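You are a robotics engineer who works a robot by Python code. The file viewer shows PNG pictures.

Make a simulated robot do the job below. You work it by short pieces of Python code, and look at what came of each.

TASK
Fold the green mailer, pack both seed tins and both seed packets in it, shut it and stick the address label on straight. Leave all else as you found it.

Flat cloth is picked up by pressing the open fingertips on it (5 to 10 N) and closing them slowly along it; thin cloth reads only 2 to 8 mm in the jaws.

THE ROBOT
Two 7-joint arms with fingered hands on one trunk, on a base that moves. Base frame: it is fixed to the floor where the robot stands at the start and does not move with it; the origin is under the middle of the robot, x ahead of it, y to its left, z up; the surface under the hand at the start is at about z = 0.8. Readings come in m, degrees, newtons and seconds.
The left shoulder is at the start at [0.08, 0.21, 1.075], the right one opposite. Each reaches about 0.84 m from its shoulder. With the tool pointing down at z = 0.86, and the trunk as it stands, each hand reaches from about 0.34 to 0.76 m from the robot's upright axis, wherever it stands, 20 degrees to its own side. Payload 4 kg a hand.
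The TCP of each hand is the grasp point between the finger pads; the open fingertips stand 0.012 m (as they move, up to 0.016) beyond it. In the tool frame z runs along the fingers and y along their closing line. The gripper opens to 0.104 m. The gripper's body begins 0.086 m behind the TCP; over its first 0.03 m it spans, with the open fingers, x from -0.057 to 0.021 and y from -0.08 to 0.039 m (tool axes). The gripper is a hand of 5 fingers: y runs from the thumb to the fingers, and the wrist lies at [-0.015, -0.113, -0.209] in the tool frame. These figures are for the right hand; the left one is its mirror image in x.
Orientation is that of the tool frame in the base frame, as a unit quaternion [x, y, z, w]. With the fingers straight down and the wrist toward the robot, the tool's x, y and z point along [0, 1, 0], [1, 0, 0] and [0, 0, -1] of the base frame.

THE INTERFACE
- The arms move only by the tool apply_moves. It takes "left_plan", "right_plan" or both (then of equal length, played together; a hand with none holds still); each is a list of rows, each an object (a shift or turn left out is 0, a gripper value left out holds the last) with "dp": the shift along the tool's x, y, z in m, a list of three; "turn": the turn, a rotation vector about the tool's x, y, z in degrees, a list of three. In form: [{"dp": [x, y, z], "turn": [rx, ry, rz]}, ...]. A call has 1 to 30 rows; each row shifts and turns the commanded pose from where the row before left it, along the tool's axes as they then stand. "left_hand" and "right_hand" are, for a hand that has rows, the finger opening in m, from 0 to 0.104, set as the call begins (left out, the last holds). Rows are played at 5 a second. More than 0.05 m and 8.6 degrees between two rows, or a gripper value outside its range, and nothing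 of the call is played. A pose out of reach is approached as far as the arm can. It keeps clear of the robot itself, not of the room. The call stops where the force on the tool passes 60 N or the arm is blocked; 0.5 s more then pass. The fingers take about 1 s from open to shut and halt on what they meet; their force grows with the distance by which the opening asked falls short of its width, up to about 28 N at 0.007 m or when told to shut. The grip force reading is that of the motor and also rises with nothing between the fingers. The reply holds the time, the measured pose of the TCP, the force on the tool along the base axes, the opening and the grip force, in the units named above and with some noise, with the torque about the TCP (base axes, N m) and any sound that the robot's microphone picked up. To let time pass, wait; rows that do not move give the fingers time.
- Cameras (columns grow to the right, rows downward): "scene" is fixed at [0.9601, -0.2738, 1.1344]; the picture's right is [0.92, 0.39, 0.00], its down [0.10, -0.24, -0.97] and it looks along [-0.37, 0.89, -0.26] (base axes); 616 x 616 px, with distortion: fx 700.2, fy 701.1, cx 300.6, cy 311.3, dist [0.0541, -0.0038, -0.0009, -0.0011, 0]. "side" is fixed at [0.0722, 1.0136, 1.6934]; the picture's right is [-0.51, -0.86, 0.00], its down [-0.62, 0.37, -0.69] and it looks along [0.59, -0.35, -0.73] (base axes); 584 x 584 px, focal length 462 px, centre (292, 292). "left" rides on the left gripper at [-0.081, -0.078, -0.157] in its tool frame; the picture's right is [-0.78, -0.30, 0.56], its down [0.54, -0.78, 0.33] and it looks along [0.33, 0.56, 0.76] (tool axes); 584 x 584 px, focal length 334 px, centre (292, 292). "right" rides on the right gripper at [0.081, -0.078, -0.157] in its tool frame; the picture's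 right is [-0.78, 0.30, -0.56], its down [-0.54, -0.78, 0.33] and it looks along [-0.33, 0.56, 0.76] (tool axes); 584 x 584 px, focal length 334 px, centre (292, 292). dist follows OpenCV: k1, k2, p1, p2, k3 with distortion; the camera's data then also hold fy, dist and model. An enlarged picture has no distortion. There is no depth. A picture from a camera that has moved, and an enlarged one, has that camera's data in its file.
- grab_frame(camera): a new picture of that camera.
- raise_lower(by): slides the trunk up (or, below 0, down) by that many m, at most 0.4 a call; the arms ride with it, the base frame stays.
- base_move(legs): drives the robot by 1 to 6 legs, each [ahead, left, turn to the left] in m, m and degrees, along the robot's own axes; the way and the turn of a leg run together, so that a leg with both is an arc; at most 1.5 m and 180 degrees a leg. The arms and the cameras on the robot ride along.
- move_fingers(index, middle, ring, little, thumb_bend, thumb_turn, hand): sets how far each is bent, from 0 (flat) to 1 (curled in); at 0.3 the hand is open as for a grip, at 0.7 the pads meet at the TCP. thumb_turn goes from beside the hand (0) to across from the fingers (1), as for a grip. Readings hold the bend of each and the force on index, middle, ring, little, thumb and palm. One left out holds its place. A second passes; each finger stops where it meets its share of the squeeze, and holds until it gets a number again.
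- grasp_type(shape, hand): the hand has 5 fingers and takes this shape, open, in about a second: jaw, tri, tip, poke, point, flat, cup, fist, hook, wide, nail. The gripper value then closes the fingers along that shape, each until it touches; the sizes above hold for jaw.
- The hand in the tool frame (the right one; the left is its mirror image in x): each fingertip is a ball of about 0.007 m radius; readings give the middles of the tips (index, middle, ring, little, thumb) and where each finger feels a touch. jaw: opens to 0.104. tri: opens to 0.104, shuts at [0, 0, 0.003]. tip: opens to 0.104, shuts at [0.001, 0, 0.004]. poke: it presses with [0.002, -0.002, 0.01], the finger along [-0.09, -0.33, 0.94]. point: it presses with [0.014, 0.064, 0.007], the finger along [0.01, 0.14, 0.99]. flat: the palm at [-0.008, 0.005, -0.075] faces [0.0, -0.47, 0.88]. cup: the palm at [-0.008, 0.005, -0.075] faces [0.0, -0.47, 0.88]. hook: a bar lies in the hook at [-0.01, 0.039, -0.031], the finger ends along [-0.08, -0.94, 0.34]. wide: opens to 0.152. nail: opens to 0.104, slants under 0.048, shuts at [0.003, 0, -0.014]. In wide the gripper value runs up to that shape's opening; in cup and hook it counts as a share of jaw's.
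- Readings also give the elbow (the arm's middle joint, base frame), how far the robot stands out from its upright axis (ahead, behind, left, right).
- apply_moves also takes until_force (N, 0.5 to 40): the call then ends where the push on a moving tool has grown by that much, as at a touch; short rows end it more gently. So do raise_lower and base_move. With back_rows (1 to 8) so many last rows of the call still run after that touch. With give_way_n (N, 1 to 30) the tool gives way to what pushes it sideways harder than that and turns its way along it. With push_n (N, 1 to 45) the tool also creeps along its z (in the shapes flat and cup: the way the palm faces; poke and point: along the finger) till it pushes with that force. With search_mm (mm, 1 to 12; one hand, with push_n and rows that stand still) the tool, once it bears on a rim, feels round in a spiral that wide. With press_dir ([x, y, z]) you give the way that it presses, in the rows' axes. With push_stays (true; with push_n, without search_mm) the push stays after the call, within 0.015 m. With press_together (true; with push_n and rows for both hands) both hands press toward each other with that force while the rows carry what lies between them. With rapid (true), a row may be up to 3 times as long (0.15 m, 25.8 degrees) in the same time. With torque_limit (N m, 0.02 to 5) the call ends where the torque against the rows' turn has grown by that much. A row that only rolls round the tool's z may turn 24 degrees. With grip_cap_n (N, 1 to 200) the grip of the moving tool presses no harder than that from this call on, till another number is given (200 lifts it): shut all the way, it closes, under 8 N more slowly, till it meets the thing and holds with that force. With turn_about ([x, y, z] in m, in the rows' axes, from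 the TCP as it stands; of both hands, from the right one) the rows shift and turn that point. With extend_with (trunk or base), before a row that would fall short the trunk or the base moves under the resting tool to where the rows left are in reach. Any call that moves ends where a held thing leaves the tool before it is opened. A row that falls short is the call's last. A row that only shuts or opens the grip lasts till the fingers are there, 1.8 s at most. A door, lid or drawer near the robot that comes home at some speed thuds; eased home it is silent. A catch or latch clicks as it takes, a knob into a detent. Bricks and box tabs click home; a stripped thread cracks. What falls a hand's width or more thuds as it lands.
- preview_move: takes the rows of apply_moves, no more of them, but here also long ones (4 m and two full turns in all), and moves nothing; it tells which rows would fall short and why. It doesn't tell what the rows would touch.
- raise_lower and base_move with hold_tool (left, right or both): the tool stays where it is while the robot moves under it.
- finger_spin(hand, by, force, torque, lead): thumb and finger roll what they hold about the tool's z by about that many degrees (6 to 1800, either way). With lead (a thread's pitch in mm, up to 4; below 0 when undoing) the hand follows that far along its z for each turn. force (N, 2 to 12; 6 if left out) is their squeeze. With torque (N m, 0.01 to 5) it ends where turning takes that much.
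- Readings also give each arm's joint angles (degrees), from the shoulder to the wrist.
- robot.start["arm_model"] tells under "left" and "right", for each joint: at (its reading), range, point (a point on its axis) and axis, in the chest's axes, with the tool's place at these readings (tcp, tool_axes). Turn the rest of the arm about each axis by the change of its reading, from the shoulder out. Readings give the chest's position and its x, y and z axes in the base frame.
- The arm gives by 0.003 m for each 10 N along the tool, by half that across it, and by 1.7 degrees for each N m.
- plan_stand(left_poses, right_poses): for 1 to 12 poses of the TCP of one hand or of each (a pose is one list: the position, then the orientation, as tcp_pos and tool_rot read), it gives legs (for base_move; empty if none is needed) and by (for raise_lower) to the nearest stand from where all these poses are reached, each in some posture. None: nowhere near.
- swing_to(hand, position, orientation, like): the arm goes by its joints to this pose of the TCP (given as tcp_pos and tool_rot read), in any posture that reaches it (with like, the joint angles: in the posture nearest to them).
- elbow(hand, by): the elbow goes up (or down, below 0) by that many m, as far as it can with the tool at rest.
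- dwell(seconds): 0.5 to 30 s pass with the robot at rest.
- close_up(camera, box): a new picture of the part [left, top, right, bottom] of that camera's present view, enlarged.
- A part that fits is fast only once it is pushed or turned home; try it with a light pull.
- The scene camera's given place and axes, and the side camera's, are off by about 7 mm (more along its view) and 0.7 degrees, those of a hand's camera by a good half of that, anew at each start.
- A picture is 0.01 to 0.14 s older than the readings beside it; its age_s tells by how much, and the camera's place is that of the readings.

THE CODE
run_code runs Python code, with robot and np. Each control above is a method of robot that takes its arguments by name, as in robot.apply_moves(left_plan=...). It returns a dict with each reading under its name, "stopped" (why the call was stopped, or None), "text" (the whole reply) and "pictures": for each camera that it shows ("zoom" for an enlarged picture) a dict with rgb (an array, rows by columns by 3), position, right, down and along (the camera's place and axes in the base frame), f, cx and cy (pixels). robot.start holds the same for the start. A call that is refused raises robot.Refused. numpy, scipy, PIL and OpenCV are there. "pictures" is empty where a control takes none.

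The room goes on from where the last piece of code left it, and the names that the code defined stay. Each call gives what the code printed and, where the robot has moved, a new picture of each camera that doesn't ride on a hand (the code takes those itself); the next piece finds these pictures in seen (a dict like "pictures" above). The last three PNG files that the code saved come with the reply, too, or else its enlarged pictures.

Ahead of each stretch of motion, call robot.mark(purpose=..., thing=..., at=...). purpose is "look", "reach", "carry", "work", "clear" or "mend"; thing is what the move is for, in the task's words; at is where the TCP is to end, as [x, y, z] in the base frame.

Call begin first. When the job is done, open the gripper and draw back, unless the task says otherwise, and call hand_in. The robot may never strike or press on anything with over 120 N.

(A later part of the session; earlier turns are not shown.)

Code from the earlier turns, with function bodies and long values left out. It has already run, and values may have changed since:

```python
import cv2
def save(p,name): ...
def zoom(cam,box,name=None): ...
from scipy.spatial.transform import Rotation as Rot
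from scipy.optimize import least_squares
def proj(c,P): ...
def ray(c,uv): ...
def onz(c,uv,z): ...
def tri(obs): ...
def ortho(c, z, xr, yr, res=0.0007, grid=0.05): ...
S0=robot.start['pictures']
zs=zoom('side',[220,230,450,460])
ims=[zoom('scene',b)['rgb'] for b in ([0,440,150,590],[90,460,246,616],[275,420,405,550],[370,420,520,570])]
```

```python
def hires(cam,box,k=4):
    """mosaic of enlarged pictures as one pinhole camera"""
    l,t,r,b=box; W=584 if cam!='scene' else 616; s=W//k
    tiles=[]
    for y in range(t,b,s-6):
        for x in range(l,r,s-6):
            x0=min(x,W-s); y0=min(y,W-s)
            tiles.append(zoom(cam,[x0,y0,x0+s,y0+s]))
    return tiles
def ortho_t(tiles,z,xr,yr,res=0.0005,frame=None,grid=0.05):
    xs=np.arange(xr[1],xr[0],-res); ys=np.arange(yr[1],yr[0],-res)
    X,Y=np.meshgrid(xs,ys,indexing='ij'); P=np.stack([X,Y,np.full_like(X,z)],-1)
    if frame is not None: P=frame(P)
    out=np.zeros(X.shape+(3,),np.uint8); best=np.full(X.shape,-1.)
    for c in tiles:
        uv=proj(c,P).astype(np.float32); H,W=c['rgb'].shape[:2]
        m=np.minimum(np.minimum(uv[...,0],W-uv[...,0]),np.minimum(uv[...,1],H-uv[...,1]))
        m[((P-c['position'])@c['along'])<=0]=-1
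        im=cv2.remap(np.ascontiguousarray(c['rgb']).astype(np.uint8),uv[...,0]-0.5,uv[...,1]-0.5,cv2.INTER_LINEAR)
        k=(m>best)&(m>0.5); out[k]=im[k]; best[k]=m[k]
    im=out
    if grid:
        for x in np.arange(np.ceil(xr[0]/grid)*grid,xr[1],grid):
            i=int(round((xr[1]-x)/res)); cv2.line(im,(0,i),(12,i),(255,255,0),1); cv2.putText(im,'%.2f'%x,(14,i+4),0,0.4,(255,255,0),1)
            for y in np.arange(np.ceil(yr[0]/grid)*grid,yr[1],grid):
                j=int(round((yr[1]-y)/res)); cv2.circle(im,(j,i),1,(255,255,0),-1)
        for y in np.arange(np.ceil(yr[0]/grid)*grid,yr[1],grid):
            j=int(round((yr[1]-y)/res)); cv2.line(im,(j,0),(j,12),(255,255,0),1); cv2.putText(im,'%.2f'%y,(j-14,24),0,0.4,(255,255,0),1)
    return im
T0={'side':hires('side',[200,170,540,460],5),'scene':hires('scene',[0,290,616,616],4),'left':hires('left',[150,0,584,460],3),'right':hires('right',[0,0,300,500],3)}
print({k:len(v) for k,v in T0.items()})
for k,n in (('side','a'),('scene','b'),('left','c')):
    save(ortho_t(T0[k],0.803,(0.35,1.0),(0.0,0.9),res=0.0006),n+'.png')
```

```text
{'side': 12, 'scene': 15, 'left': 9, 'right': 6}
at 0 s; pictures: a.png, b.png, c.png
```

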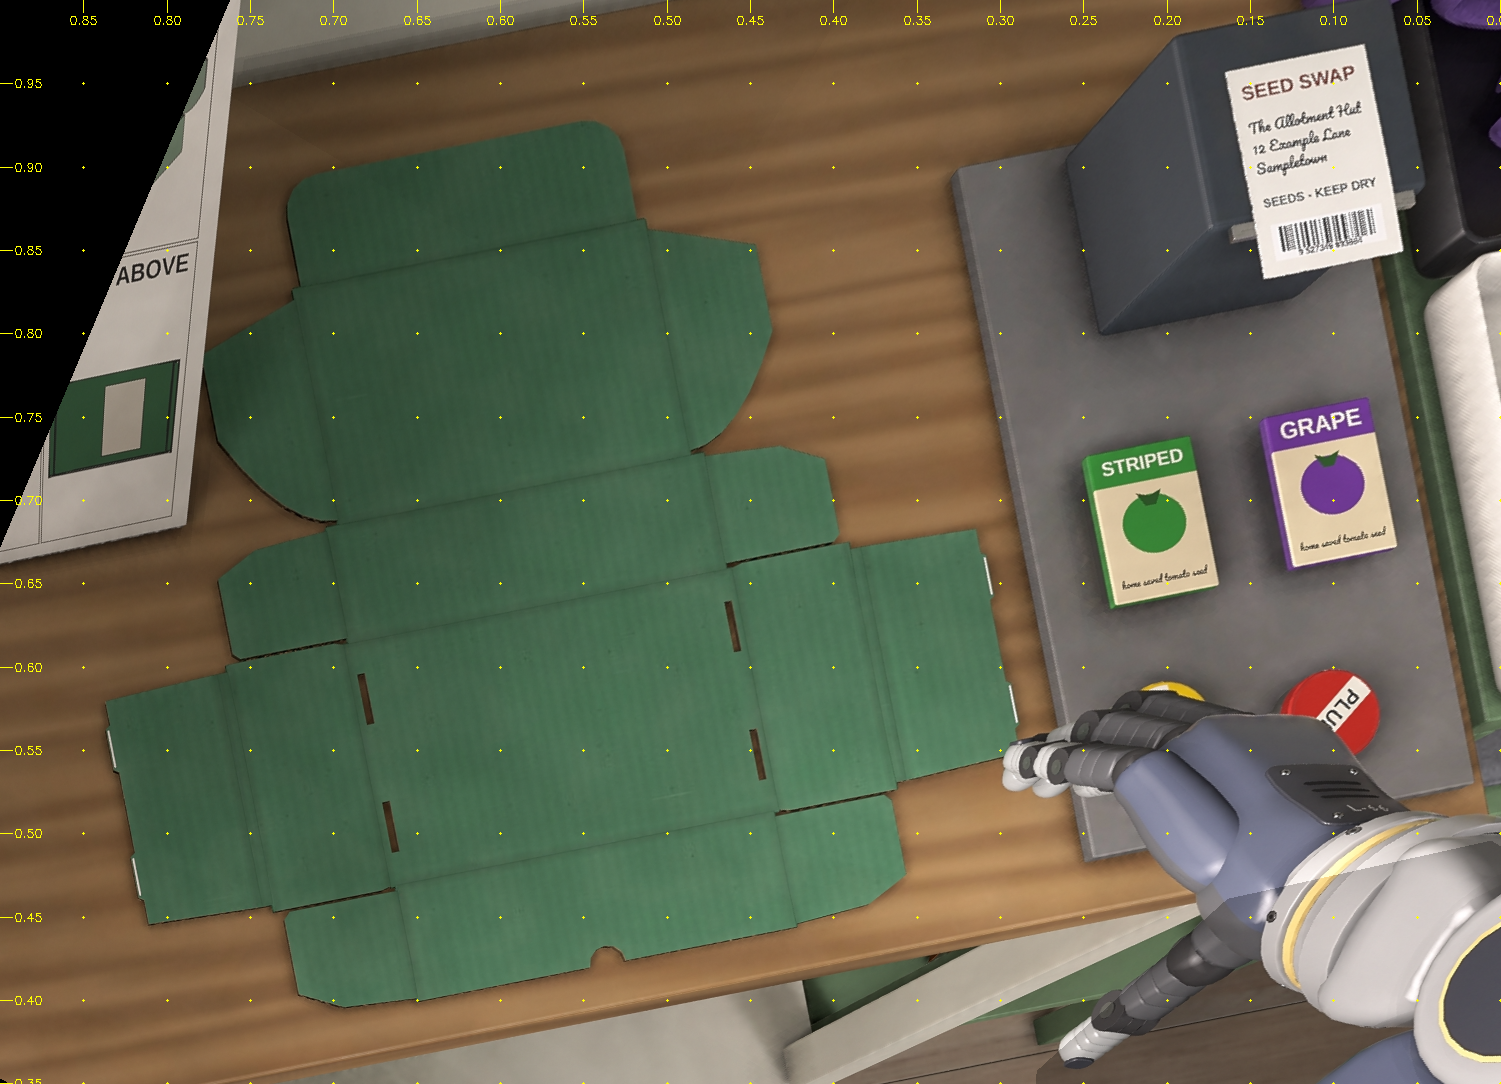

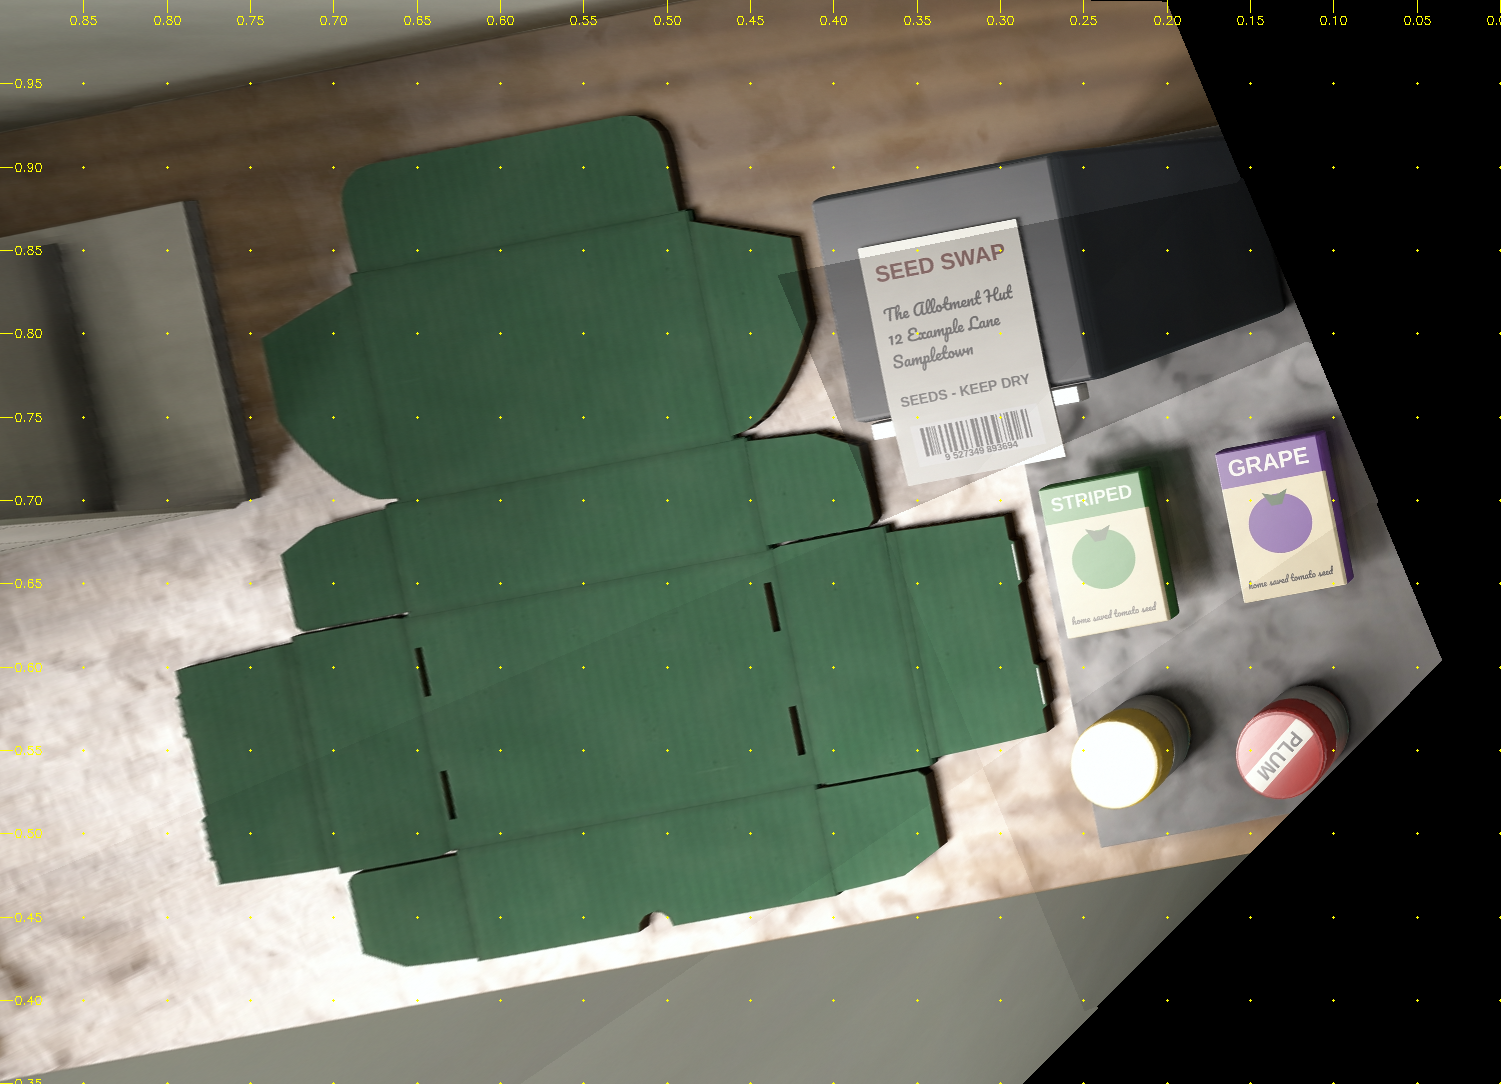

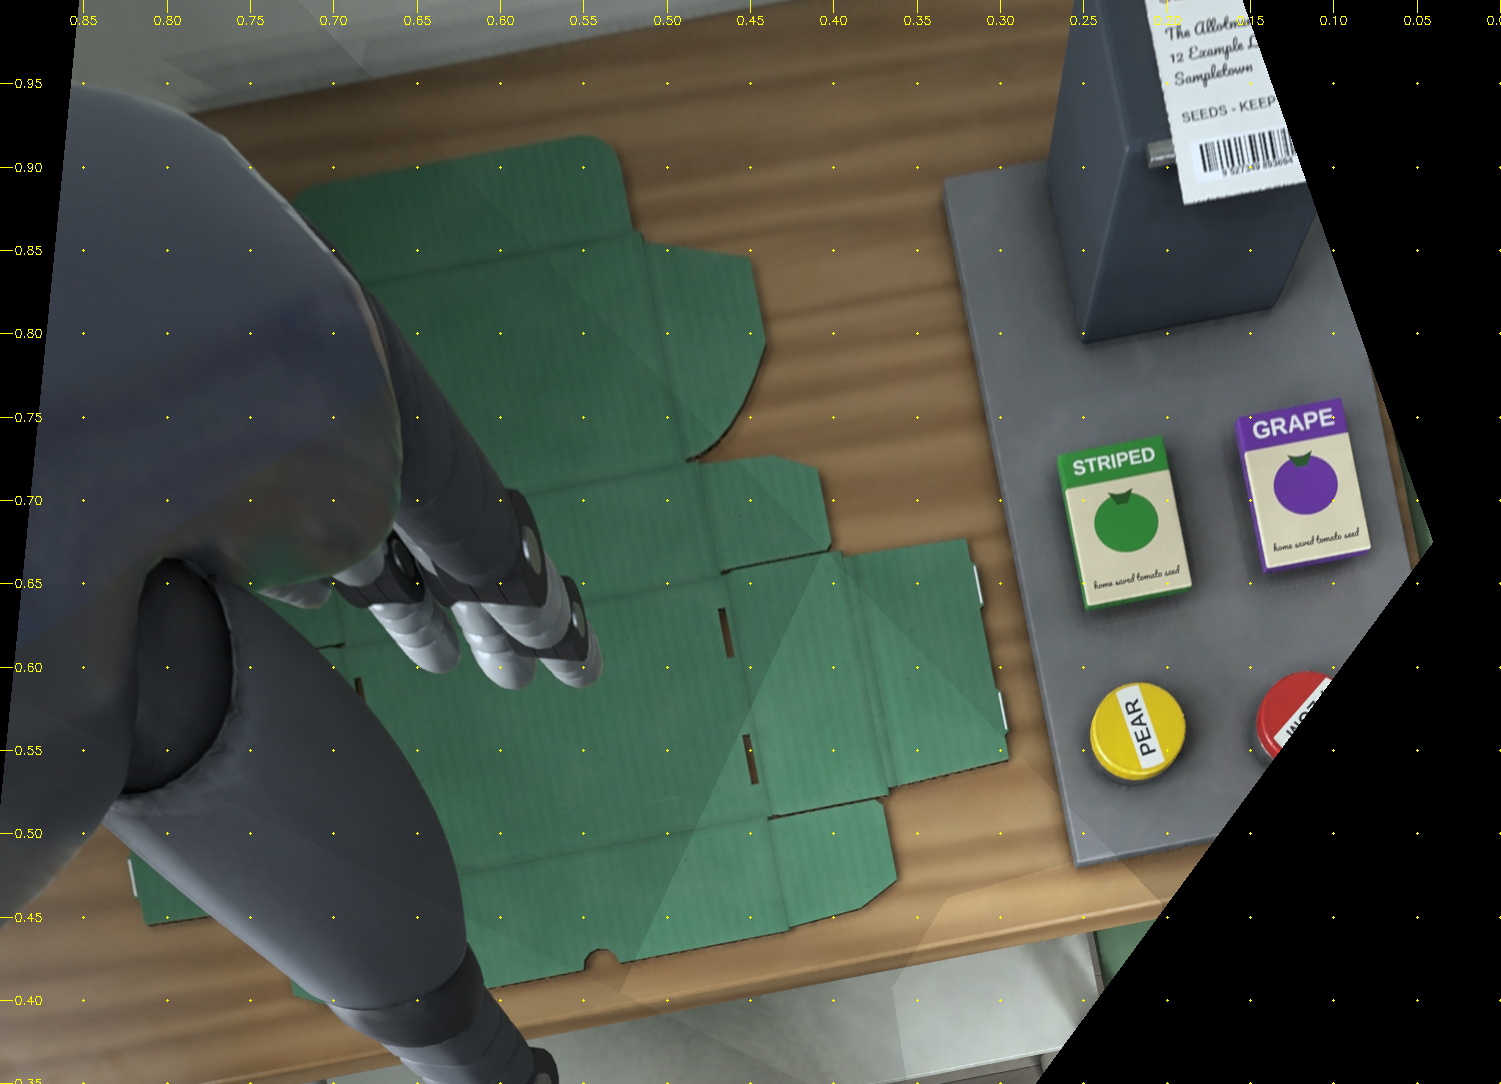

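```python
save(ortho_t(T0['right'],0.803,(0.35,1.0),(-0.05,0.45),res=0.0006),'a.png')
st=robot.start
def tips(st,h):
    R=Rot.from_quat(st[h+'_tool_rot']).as_matrix()
    return np.array(st[h+'_tcp_pos'])+np.array(st[h+'_fingertips'])@R.T
def draw(c,pts,rad=0.007,col=(255,0,0)):
    im=np.ascontiguousarray(c['rgb']).astype(np.uint8).copy()
    for P in pts:
        uv=proj(c,P); z=(P-c['position'])@c['along']
        if z>0: cv2.circle(im,(int(round((uv[0]-.5)*16)),int(round((uv[1]-.5)*16))),int(rad*c['f']/z*16),col,1,cv2.LINE_AA,4)
    return im
allt=np.vstack([tips(st,'left'),tips(st,'right')])
zz=[zoom('scene',[30,130,160,260]),zoom('scene',[0,190,110,300]),zoom('side',[425,270,525,370]),zoom('side',[480,140,580,240])]
ims=[cv2.resize(draw(z,allt),(616,616)) for z in zz]
save(np.vstack([np.hstack(ims[:2]),np.hstack(ims[2:])]),'b.png')
zh=[zoom('left',[190,220,310,340]),zoom('left',[270,390,390,510]),zoom('right',[274,220,394,340]),zoom('right',[194,400,314,520])]
ims=[draw(z,allt) for z in zh]
save(np.vstack([np.hstack(ims[:2]),np.hstack(ims[2:])]),'c.png')
```

```text
at 0 s; pictures: a.png, b.png, c.png
```

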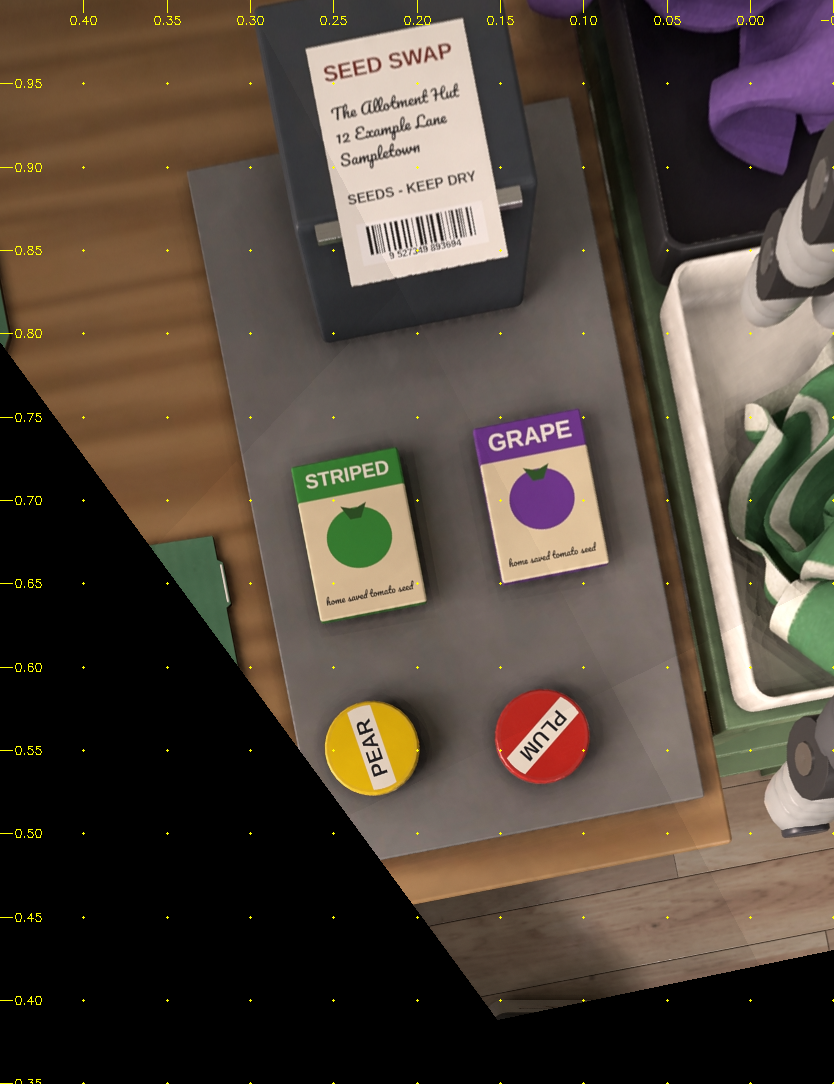

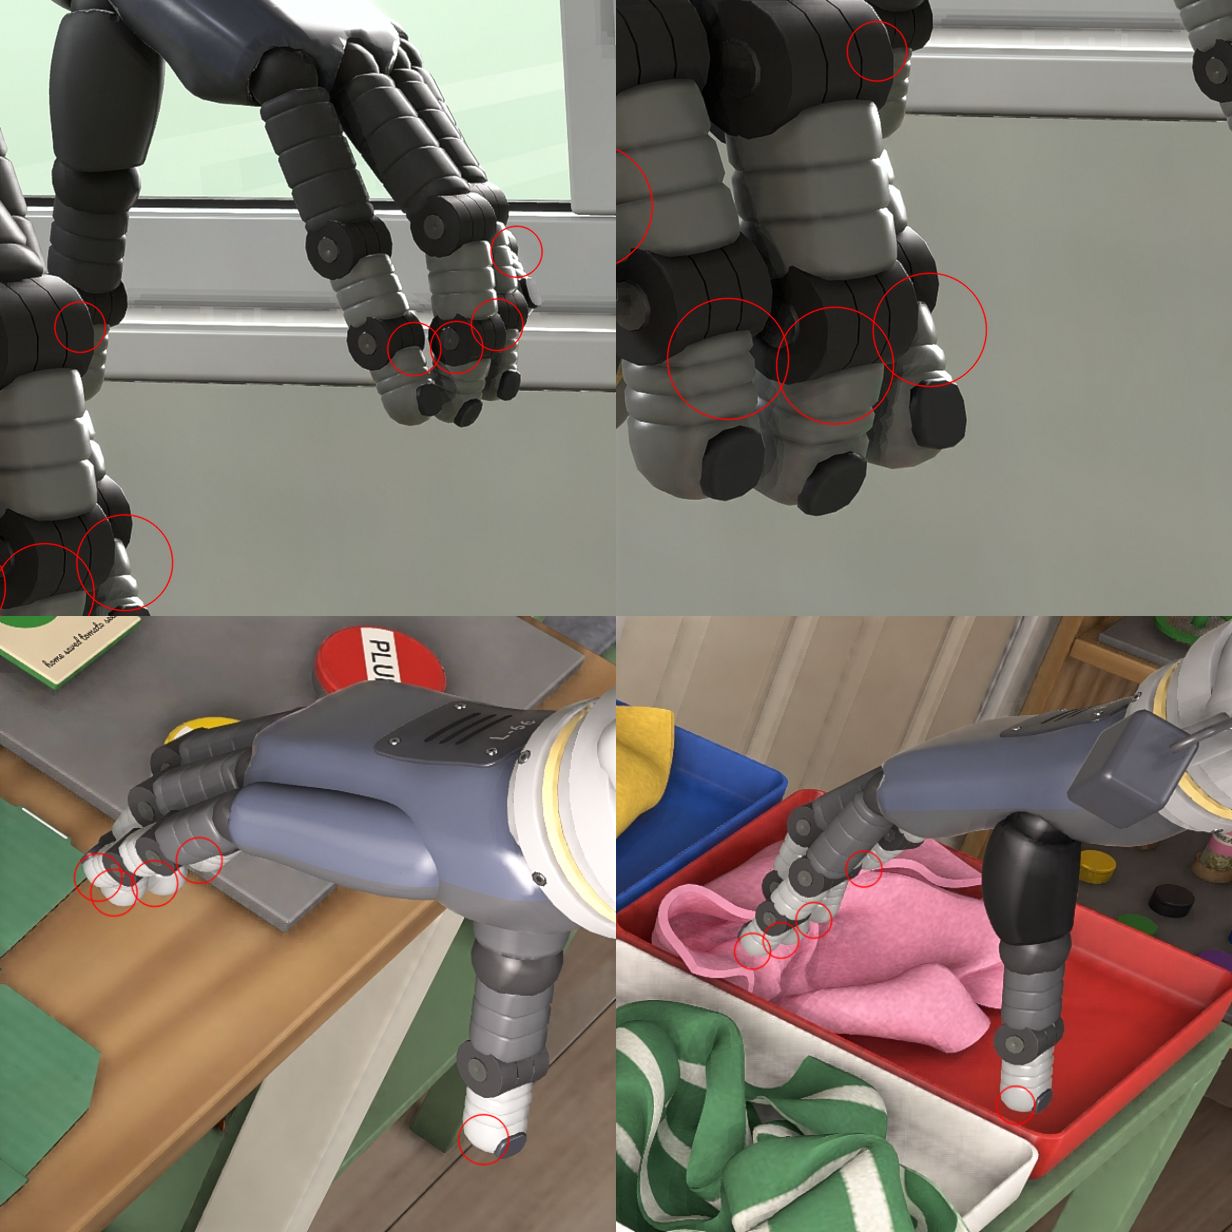

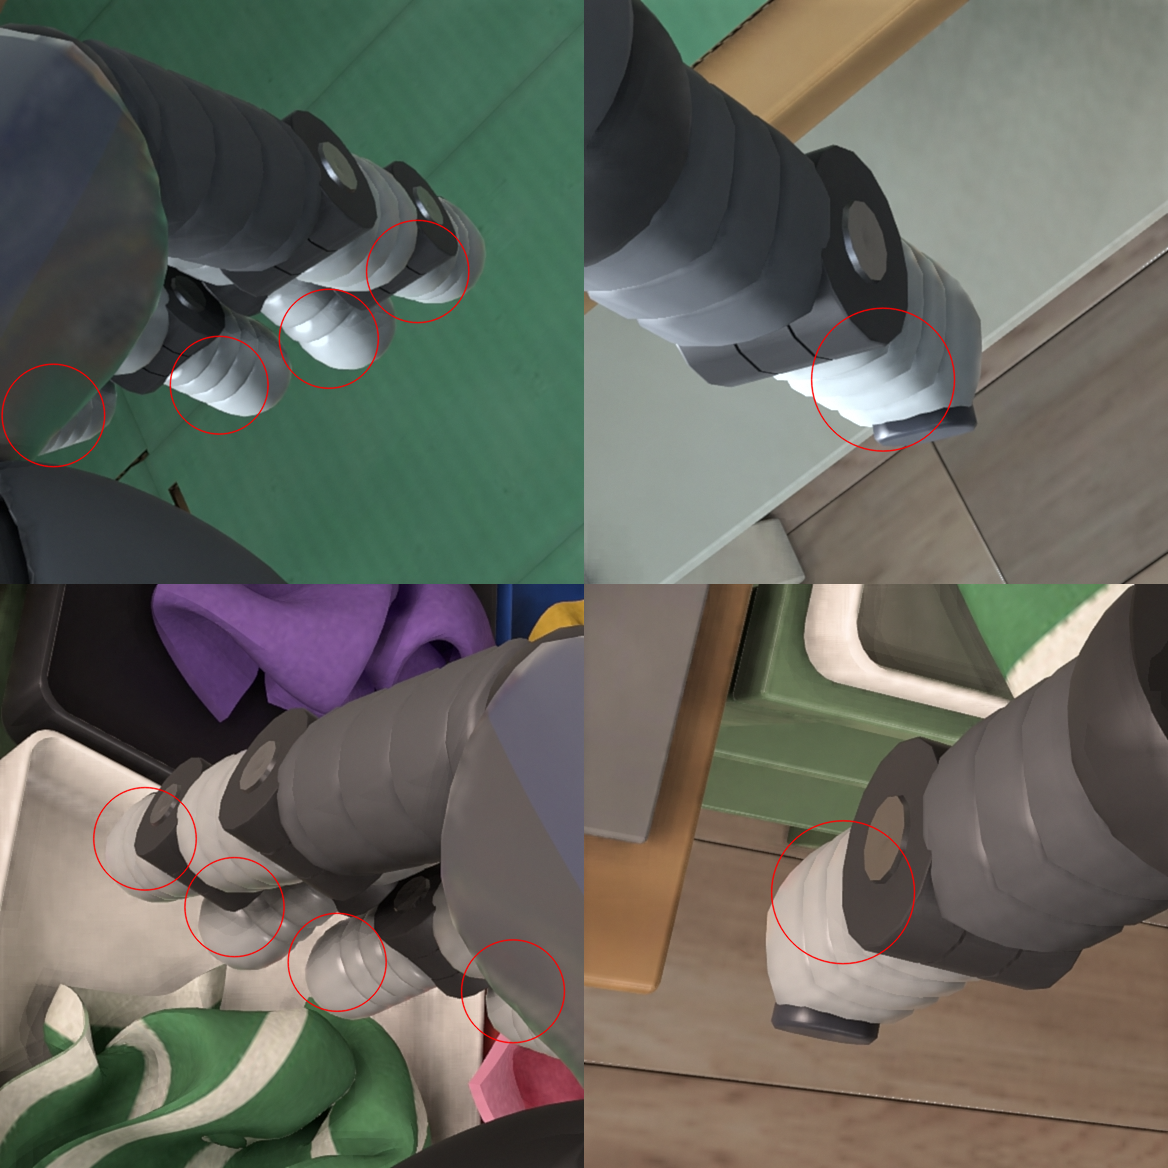

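```python
def corr(c,p):
    # p: 3 shift (cam axes, m), 3 rot (cam axes, rad)
    A=np.stack([c['right'],c['down'],c['along']],1)
    U,_,Vt=np.linalg.svd(A); A=U@Vt
    B=A@Rot.from_rotvec(p[3:]).as_matrix()
    d=dict(c); d['position']=c['position']+A@p[:3]; d['right'],d['down'],d['along']=B[:,0],B[:,1],B[:,2]; return d
base={k:{a:b for a,b in T0[k][0].items() if a!='rgb'} for k in T0}
def o2uv(cam,col,row):
    y0=0.45 if cam=='right' else 0.9
    return proj(base[cam],np.array([1.0-row*0.0006,y0-col*0.0006,0.803]))
F={ # name:(plane group,{cam:(col,row)})
'slotRB':('b',{'side':(732.5,626),'scene':(772.5,607),'left':(726,632.5)}),
'slotRF':('b',{'side':(758,754),'scene':(797,730.5),'left':(750.5,759)}),
'slotLB':('b',{'side':(366,698.5),'scene':(423.5,672)}),
'slotLF':('b',{'side':(391,827),'scene':(448.5,795)}),
'inRB':('b',{'side':(976,530),'scene':(1006,515),'left':(966,539),'right':(212,537)}),
'inLF':('b',{'side':(149,924),'scene':(220,884),'left':(146,925)}),
'inLB':('b',{'side':(107,702),'scene':(177,670)}),
'dustR':('b',{'side':(756,245),'scene':(793,238),'left':(751,258)}),
'earRF':('b',{'side':(905,873),'scene':(940,846),'left':(896,879)}),
'lidL':('b',{'side':(293,289),'scene':(351,273)}),
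'labFL':('l',{'side':(1264,278),'scene':(907,485),'left':(1184,204),'right':(352,286)}),
'labFR':('l',{'side':(1403,252),'scene':(1065,457),'right':(508,256)}),
'labBL':('l',{'side':(1226,72),'scene':(859,248),'right':(306,49)}),
'labBR':('l',{'side':(1364,45),'scene':(1017,218),'right':(463,18)}),
'strip':(None,{'side':(1154,523),'scene':(1103.5,559),'left':(1126,521.5),'right':(359,537)}),
'grape':(None,{'side':(1332,484),'scene':(1280.5,523),'left':(1305.5,484.5),'right':(542,499)}),
'pear':(None,{'scene':(1115,764),'left':(1140,727),'right':(372,748)}),
'plum':(None,{'side':(1336,713),'scene':(1281,755),'right':(542,736)}),
}
OBS=[];names=list(F)
for i,n in enumerate(names):
    for cam,(c_,r_) in F[n][1].items(): OBS.append((cam,base[cam],o2uv(cam,c_,r_),i,0.0005))
ANCH=[]
tl,tr=tips(st,'left'),tips(st,'right')
def nz(z): return {a:b for a,b in z.items() if a!='rgb'}
k=584/616
ANCH+=[('scene',nz(zz[0]),(408,398),tl[0],.0015),('scene',nz(zz[0]),(452,400),tl[1],.0015),('scene',nz(zz[1]),(296,412),tr[0],.0015),('scene',nz(zz[1]),(196,455),tr[1],.0015),('scene',nz(zz[1]),(74,440),tr[2],.0015),
('side',nz(zz[2]),(492*k,512*k),tl[4],.0015),('side',nz(zz[3]),(410*k,474*k),tr[4],.0015),('side',nz(zz[3]),(140*k,328*k),tr[0],.002),
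('left',nz(zh[0]),(437,255),tl[0],.0015),('left',nz(zh[0]),(346,322),tl[1],.0015),('left',nz(zh[0]),(243,368),tl[2],.0015),('left',nz(zh[1]),(328,368),tl[4],.002),
('right',nz(zh[2]),(153,272),tr[0],.0015),('right',nz(zh[2]),(246,337),tr[1],.0015),('right',nz(zh[2]),(352,387),tr[2],.0015),('right',nz(zh[3]),(251,370),tr[4],.002)]
cams=['side','scene','left','right']
P0=np.array([tri([(o[1],o[2]) for o in OBS if o[3]==i])[0] for i in range(len(names))])
def rres(c,uv,P):
    z=(P-c['position'])@c['along']; return (proj(c,P)-np.array(uv))*z/c['f']
def fres(v,zb=None):
    cp={k:v[6*i:6*i+6] for i,k in enumerate(cams)}; P=v[26:].reshape(-1,3); r=[]
    for k in cams:
        s=1 if k in('side','scene') else .6
        r+=list(cp[k][:3]/(np.array([.004,.004,.007])*s))+list(cp[k][3:]/np.radians(.5*s))
    for cam,c,uv,i,s in OBS: r+=list(rres(corr(c,cp[cam]),uv,P[i])/s)
    for cam,c,uv,Q,s in ANCH: r+=list(rres(corr(c,cp[cam]),uv,Q)/s)
    for i,n in enumerate(names):
        g=F[n][0]
        if g: r.append((P[i,2]-v[24 if g=='b' else 25])/.0003)
    if zb is not None: r.append((v[24]-zb)/.0003)
    return np.array(r)
sol=least_squares(fres,np.r_[np.zeros(24),.803,.89,P0.ravel()],x_scale=0.005)
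v=sol.x; CP={k:v[6*i:6*i+6] for i,k in enumerate(cams)}
for k in cams: print(k,CP[k][:3]*1000,np.degrees(CP[k][3:]))
print('z',v[24:26],'cost',sol.cost,len(sol.fun))
for n,p in zip(names,v[26:].reshape(-1,3)): print(n,p)
print(np.sqrt(np.diag(np.linalg.inv(sol.jac.T@sol.jac)))[24:32])
print(np.round(sol.fun[24:24+2*len(OBS)+2*len(ANCH)],1))
```

```text
side [-0.3257 -1.3444 -2.0455] [-0.168  -0.1491  0.3334]
scene [ 2.6336 -6.5921  7.2548] [ 0.4047 -0.196   0.1581]
left [-2.2153  2.422  -2.1659] [ 0.2365 -0.0783 -0.0761]
right [-0.5128 -2.281   4.6718] [-0.1026 -0.1032 -0.0454]
z [0.8038 0.8842] cost 17.214892222712447 178
slotRB [0.622  0.4666 0.8039]
slotRF [0.5454 0.4518 0.8039]
slotLB [0.5798 0.6857 0.8038]
slotLF [0.5029 0.6709 0.8038]
inRB [0.679  0.3215 0.8037]
inLF [0.4455 0.816  0.8038]
inLB [0.5792 0.8409 0.8038]
dustR [0.8501 0.4518 0.8038]
earRF [0.4735 0.3641 0.8037]
lidL [0.8267 0.7286 0.8037]
labFL [0.7601 0.2272 0.8839]
labFR [0.7739 0.1525 0.8841]
labBL [0.8717 0.2484 0.8843]
labBR [0.886  0.1738 0.8843]
strip [0.6699 0.2318 0.8222]
grape [0.6916 0.1282 0.8222]
pear [0.5506 0.2245 0.823 ]
plum [0.5571 0.1277 0.8231]
[0.0011 0.0009 0.001  0.0009 0.0011 0.0009 0.0008 0.0011]
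[ 0.3  0.1  0.6  0.1  0.2  0.3 -0.1  0.1  0.2  0.3  0.3  0.2  0.4  0.4  0.5  0.1  0.   0.1  0.1  0.2 -0.6 -0.2 -0.6 -0.6  0.2  0.1  0.3 -0.1 -0.1  0.1 -0.2
  0.1 -0.1 -0.2 -0.4 -0.3 -0.5  0.2  0.7  0.1  0.5  0.  -0.4  0.2  0.5  0.3 -0.1 -0.3 -0.5 -0.6 -0.2 -0.6 -0.4 -0.3  0.6 -0.2 -0.6  0.3 -0.4 -0.8 -0.5 -1.
 -0.3 -0.3 -0.4 -0.1 -0.   0.1 -0.1  0.6  0.3  0.2  0.1  0.1 -0.4  0.3  0.2  0.2 -0.   0.6 -0.1 -0.6  0.3 -0.   0.5  0.3 -0.3  0.2  0.4 -0.1  0.3  0.1  0.1
  0.2 -0.1 -0.2 -0.4  0.   0.1  0.1 -0.  -0.5 -0.2  0.3  0.5 -0.3  0.6  0.7  0.1 -0.2 -0.  -0.9 -0.7 -0.1 -0.5 -0.5  0.4  0.3  0.  -0.1 -1.1  0.4  0.3 -1.
 -0.   0.6  0.2  0.6 -0.4  0.6 -0.4 -0.8  0.  -0.5 -0.2 -0.1 -0.3  0.5  0.4 -0.8]
at 0 s; pictures: none, as the robot has not moved
```

```python
def zoom(cam,box,name=None):
    r=robot.close_up(camera=cam,box=[int(b) for b in box]); p=corr(r['pictures']['zoom'],CP[cam])
    if name: save(p,name)
    return p
def frame(cam):
    r=robot.grab_frame(camera=cam); p=list(r['pictures'].values())[0] if cam not in r['pictures'] else r['pictures'][cam]
    return corr(p,CP[cam])
TC={k:[corr(c,CP[k]) for c in T0[k]] for k in T0}
class Fr:
    def __init__(s,o,deg):
        s.o=np.array(o,float); s.deg=deg; s.R=Rot.from_euler('z',deg,degrees=True).as_matrix()
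    def __call__(s,P): return np.asarray(P,float)@s.R.T+s.o
    def inv(s,P): return (np.asarray(P,float)-s.o)@s.R
B=Fr([0.5625,0.5688,0.8],10.92)
im=ortho_t(TC['side'],0.0037,(-0.22,0.38),(-0.32,0.34),res=0.00045,frame=B); save(im,'a.png')
im=ortho_t(TC['scene'],0.0037,(-0.22,0.38),(-0.32,0.34),res=0.00045,frame=B); save(im,'b.png')
```

```text
at 0 s; pictures: a.png, b.png
```

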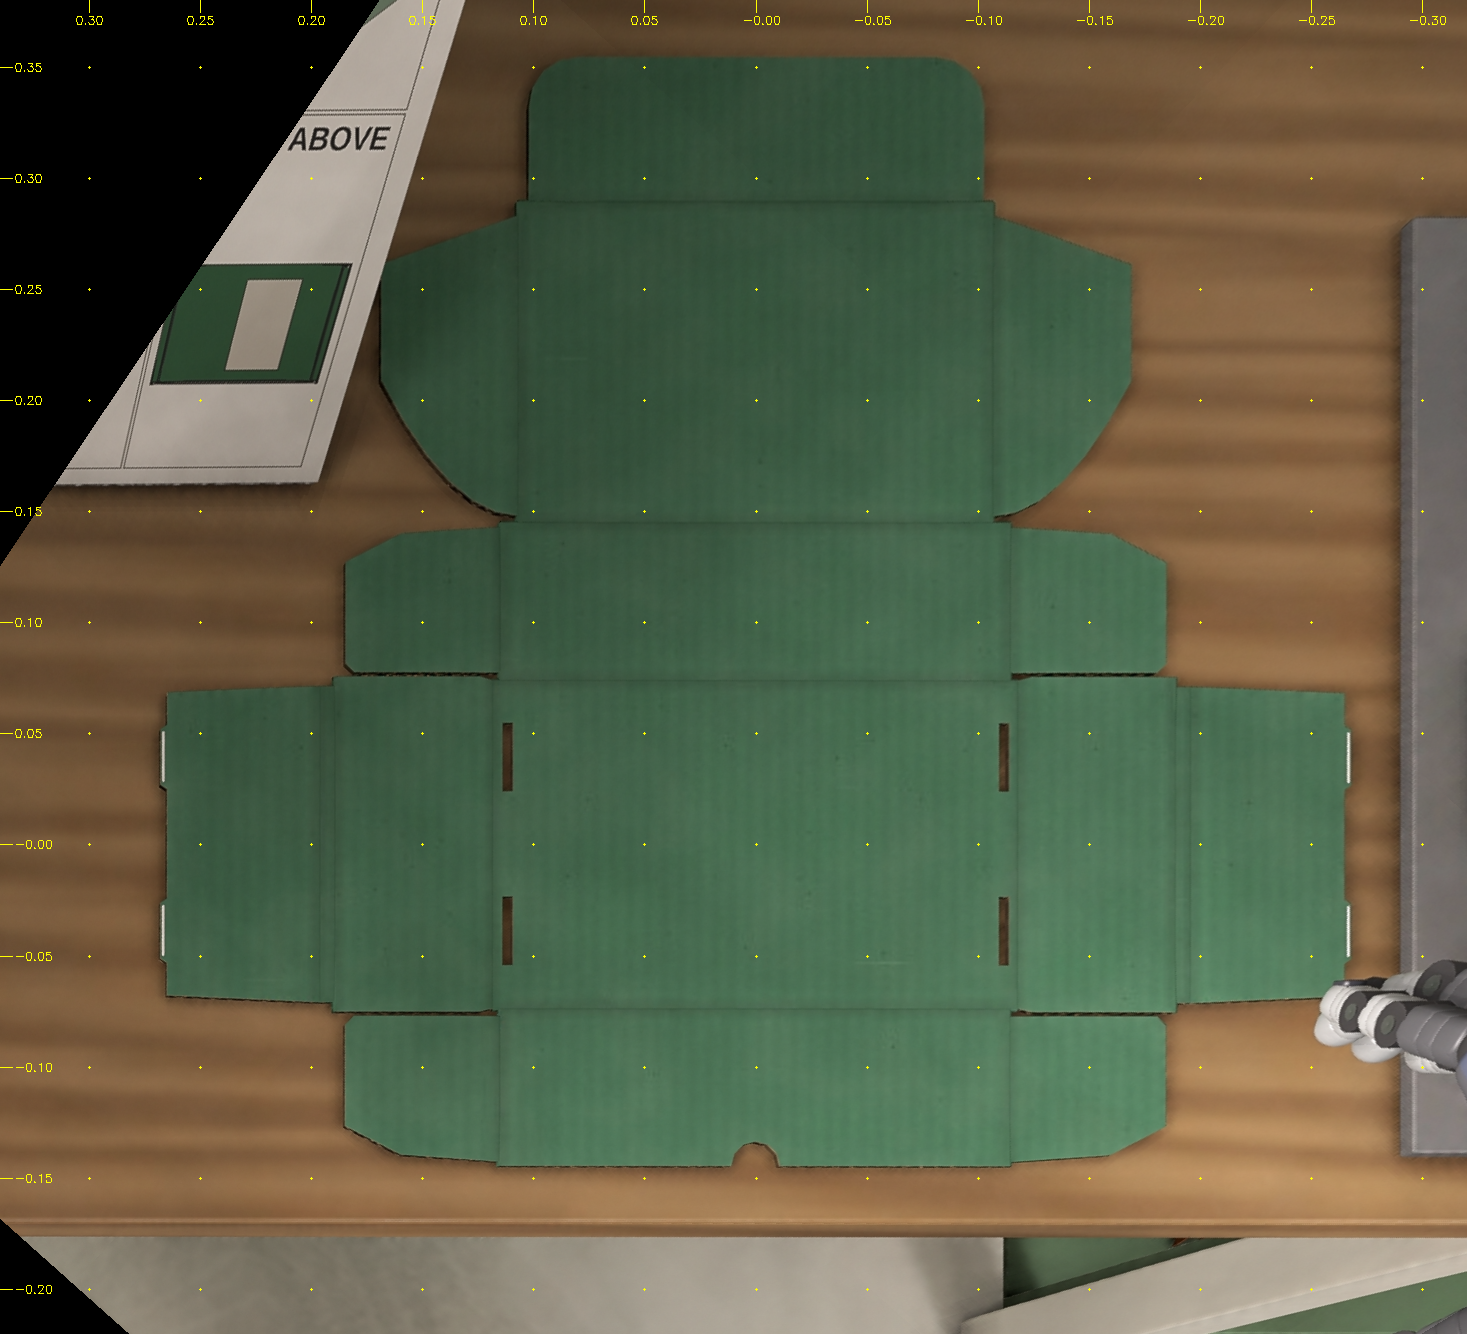

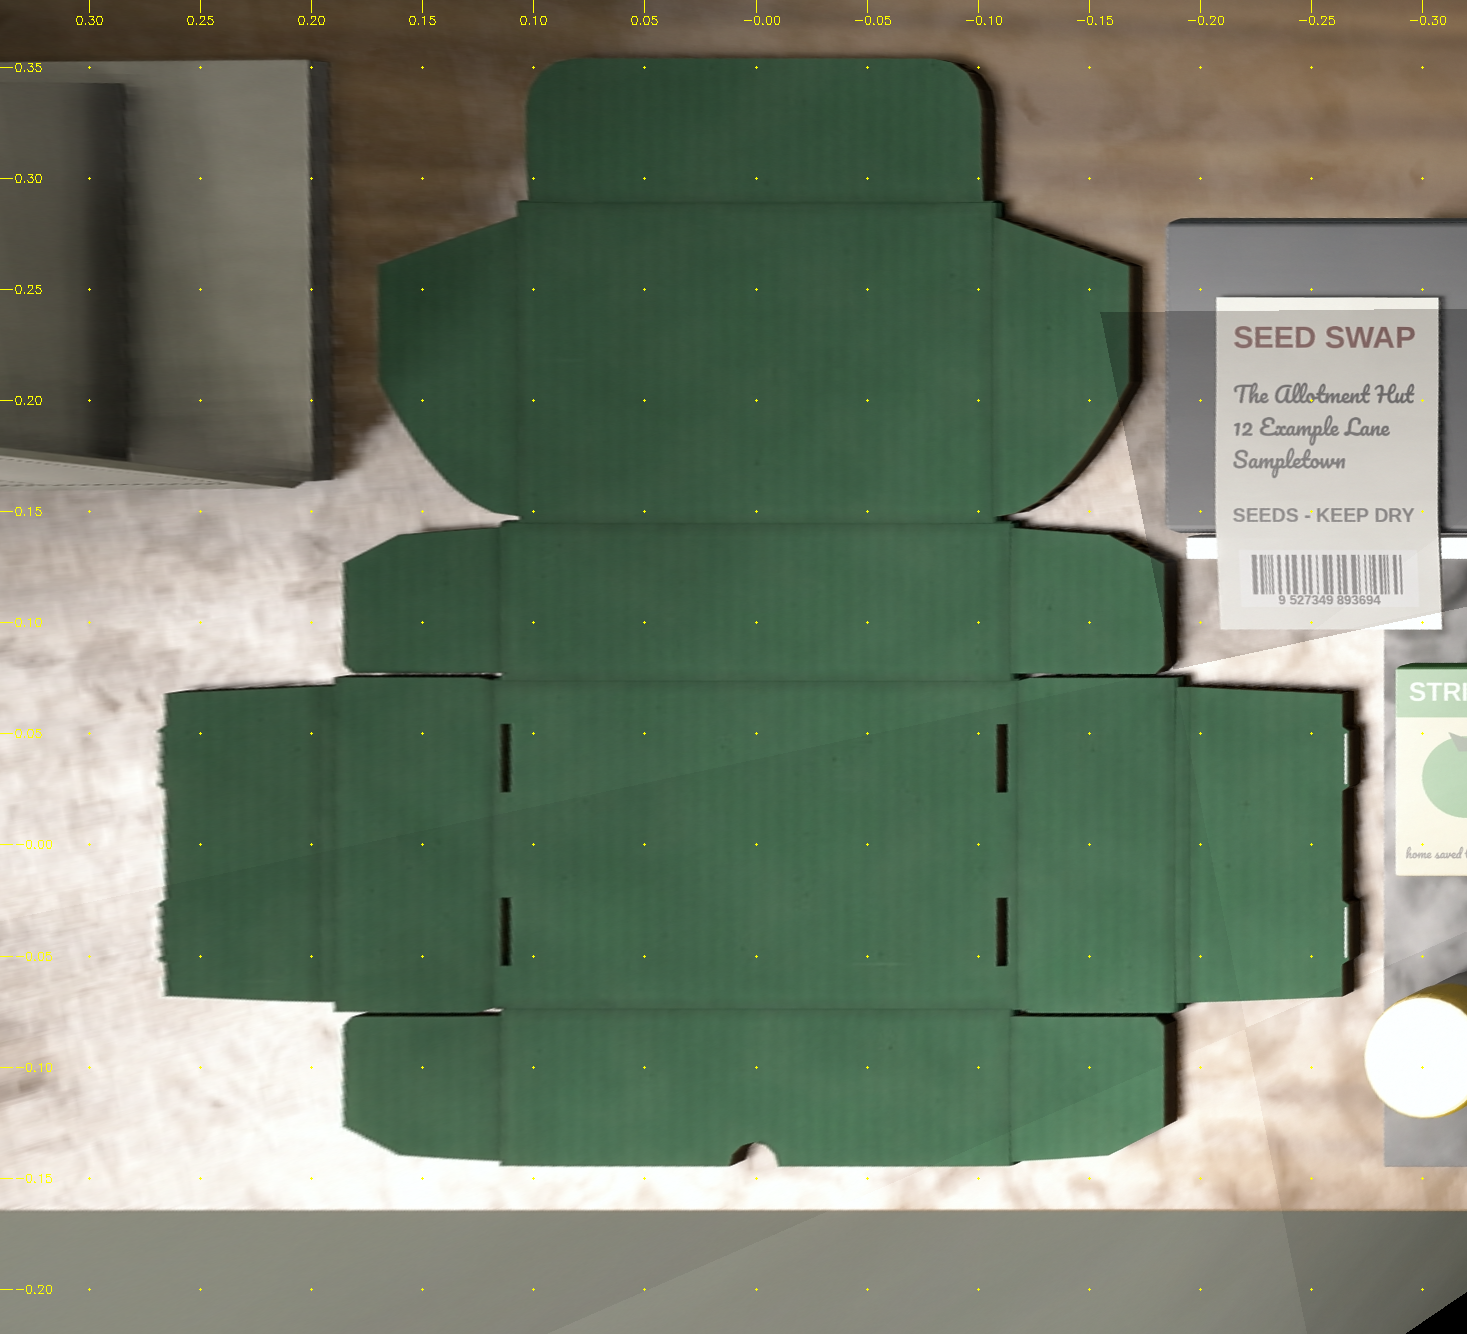

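```python
def plane_view(tiles,O,ex,ey,xr,yr,res=0.0003,grid=0.02):
    # image right=ex, image down=ey
    xs=np.arange(xr[0],xr[1],res); ys=np.arange(yr[0],yr[1],res)
    X,Y=np.meshgrid(xs,ys); P=O+X[...,None]*ex+Y[...,None]*ey
    out=np.zeros(X.shape+(3,),np.uint8); best=np.full(X.shape,-1.)
    for c in tiles:
        uv=proj(c,P).astype(np.float32); H,W=c['rgb'].shape[:2]
        m=np.minimum(np.minimum(uv[...,0],W-uv[...,0]),np.minimum(uv[...,1],H-uv[...,1]))
        im=cv2.remap(np.ascontiguousarray(c['rgb']).astype(np.uint8),uv[...,0]-0.5,uv[...,1]-0.5,cv2.INTER_LINEAR)
        k=(m>best)&(m>0.5); out[k]=im[k]; best[k]=m[k]
    for x in np.arange(np.ceil(xr[0]/grid)*grid,xr[1],grid):
        j=int(round((x-xr[0])/res)); cv2.putText(out,'%d'%round(x*1000),(j-10,14),0,0.4,(255,0,0),1)
        for y in np.arange(np.ceil(yr[0]/grid)*grid,yr[1],grid):
            i=int(round((y-yr[0])/res)); cv2.circle(out,(j,i),1,(255,0,0),-1)
    for y in np.arange(np.ceil(yr[0]/grid)*grid,yr[1],grid):
        i=int(round((y-yr[0])/res)); cv2.putText(out,'%d'%round(y*1000),(2,i+4),0,0.4,(255,0,0),1)
    return out
def pose(st,h): return np.array(st[h+'_tcp_pos'],float),Rot.from_quat(st[h+'_tool_rot']).as_matrix()
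p,R=pose(st,'left')
ts=hires('scene',[0,0,160,240],4)
save(plane_view(ts,p+R@np.array([-0.006,0,0]),R[:,1],R[:,2],(-0.2,0.1),(-0.28,0.03)),'a.png')
p,R=pose(st,'right')
ts=hires('side',[480,110,584,240],5)
save(plane_view(ts,p+R@np.array([0.006,0,0]),R[:,1],R[:,2],(-0.2,0.1),(-0.28,0.03)),'b.png')
zoom('side',[420,220,584,384],'c.png');
```

```text
at 0 s; pictures: a.png, b.png, c.png
```

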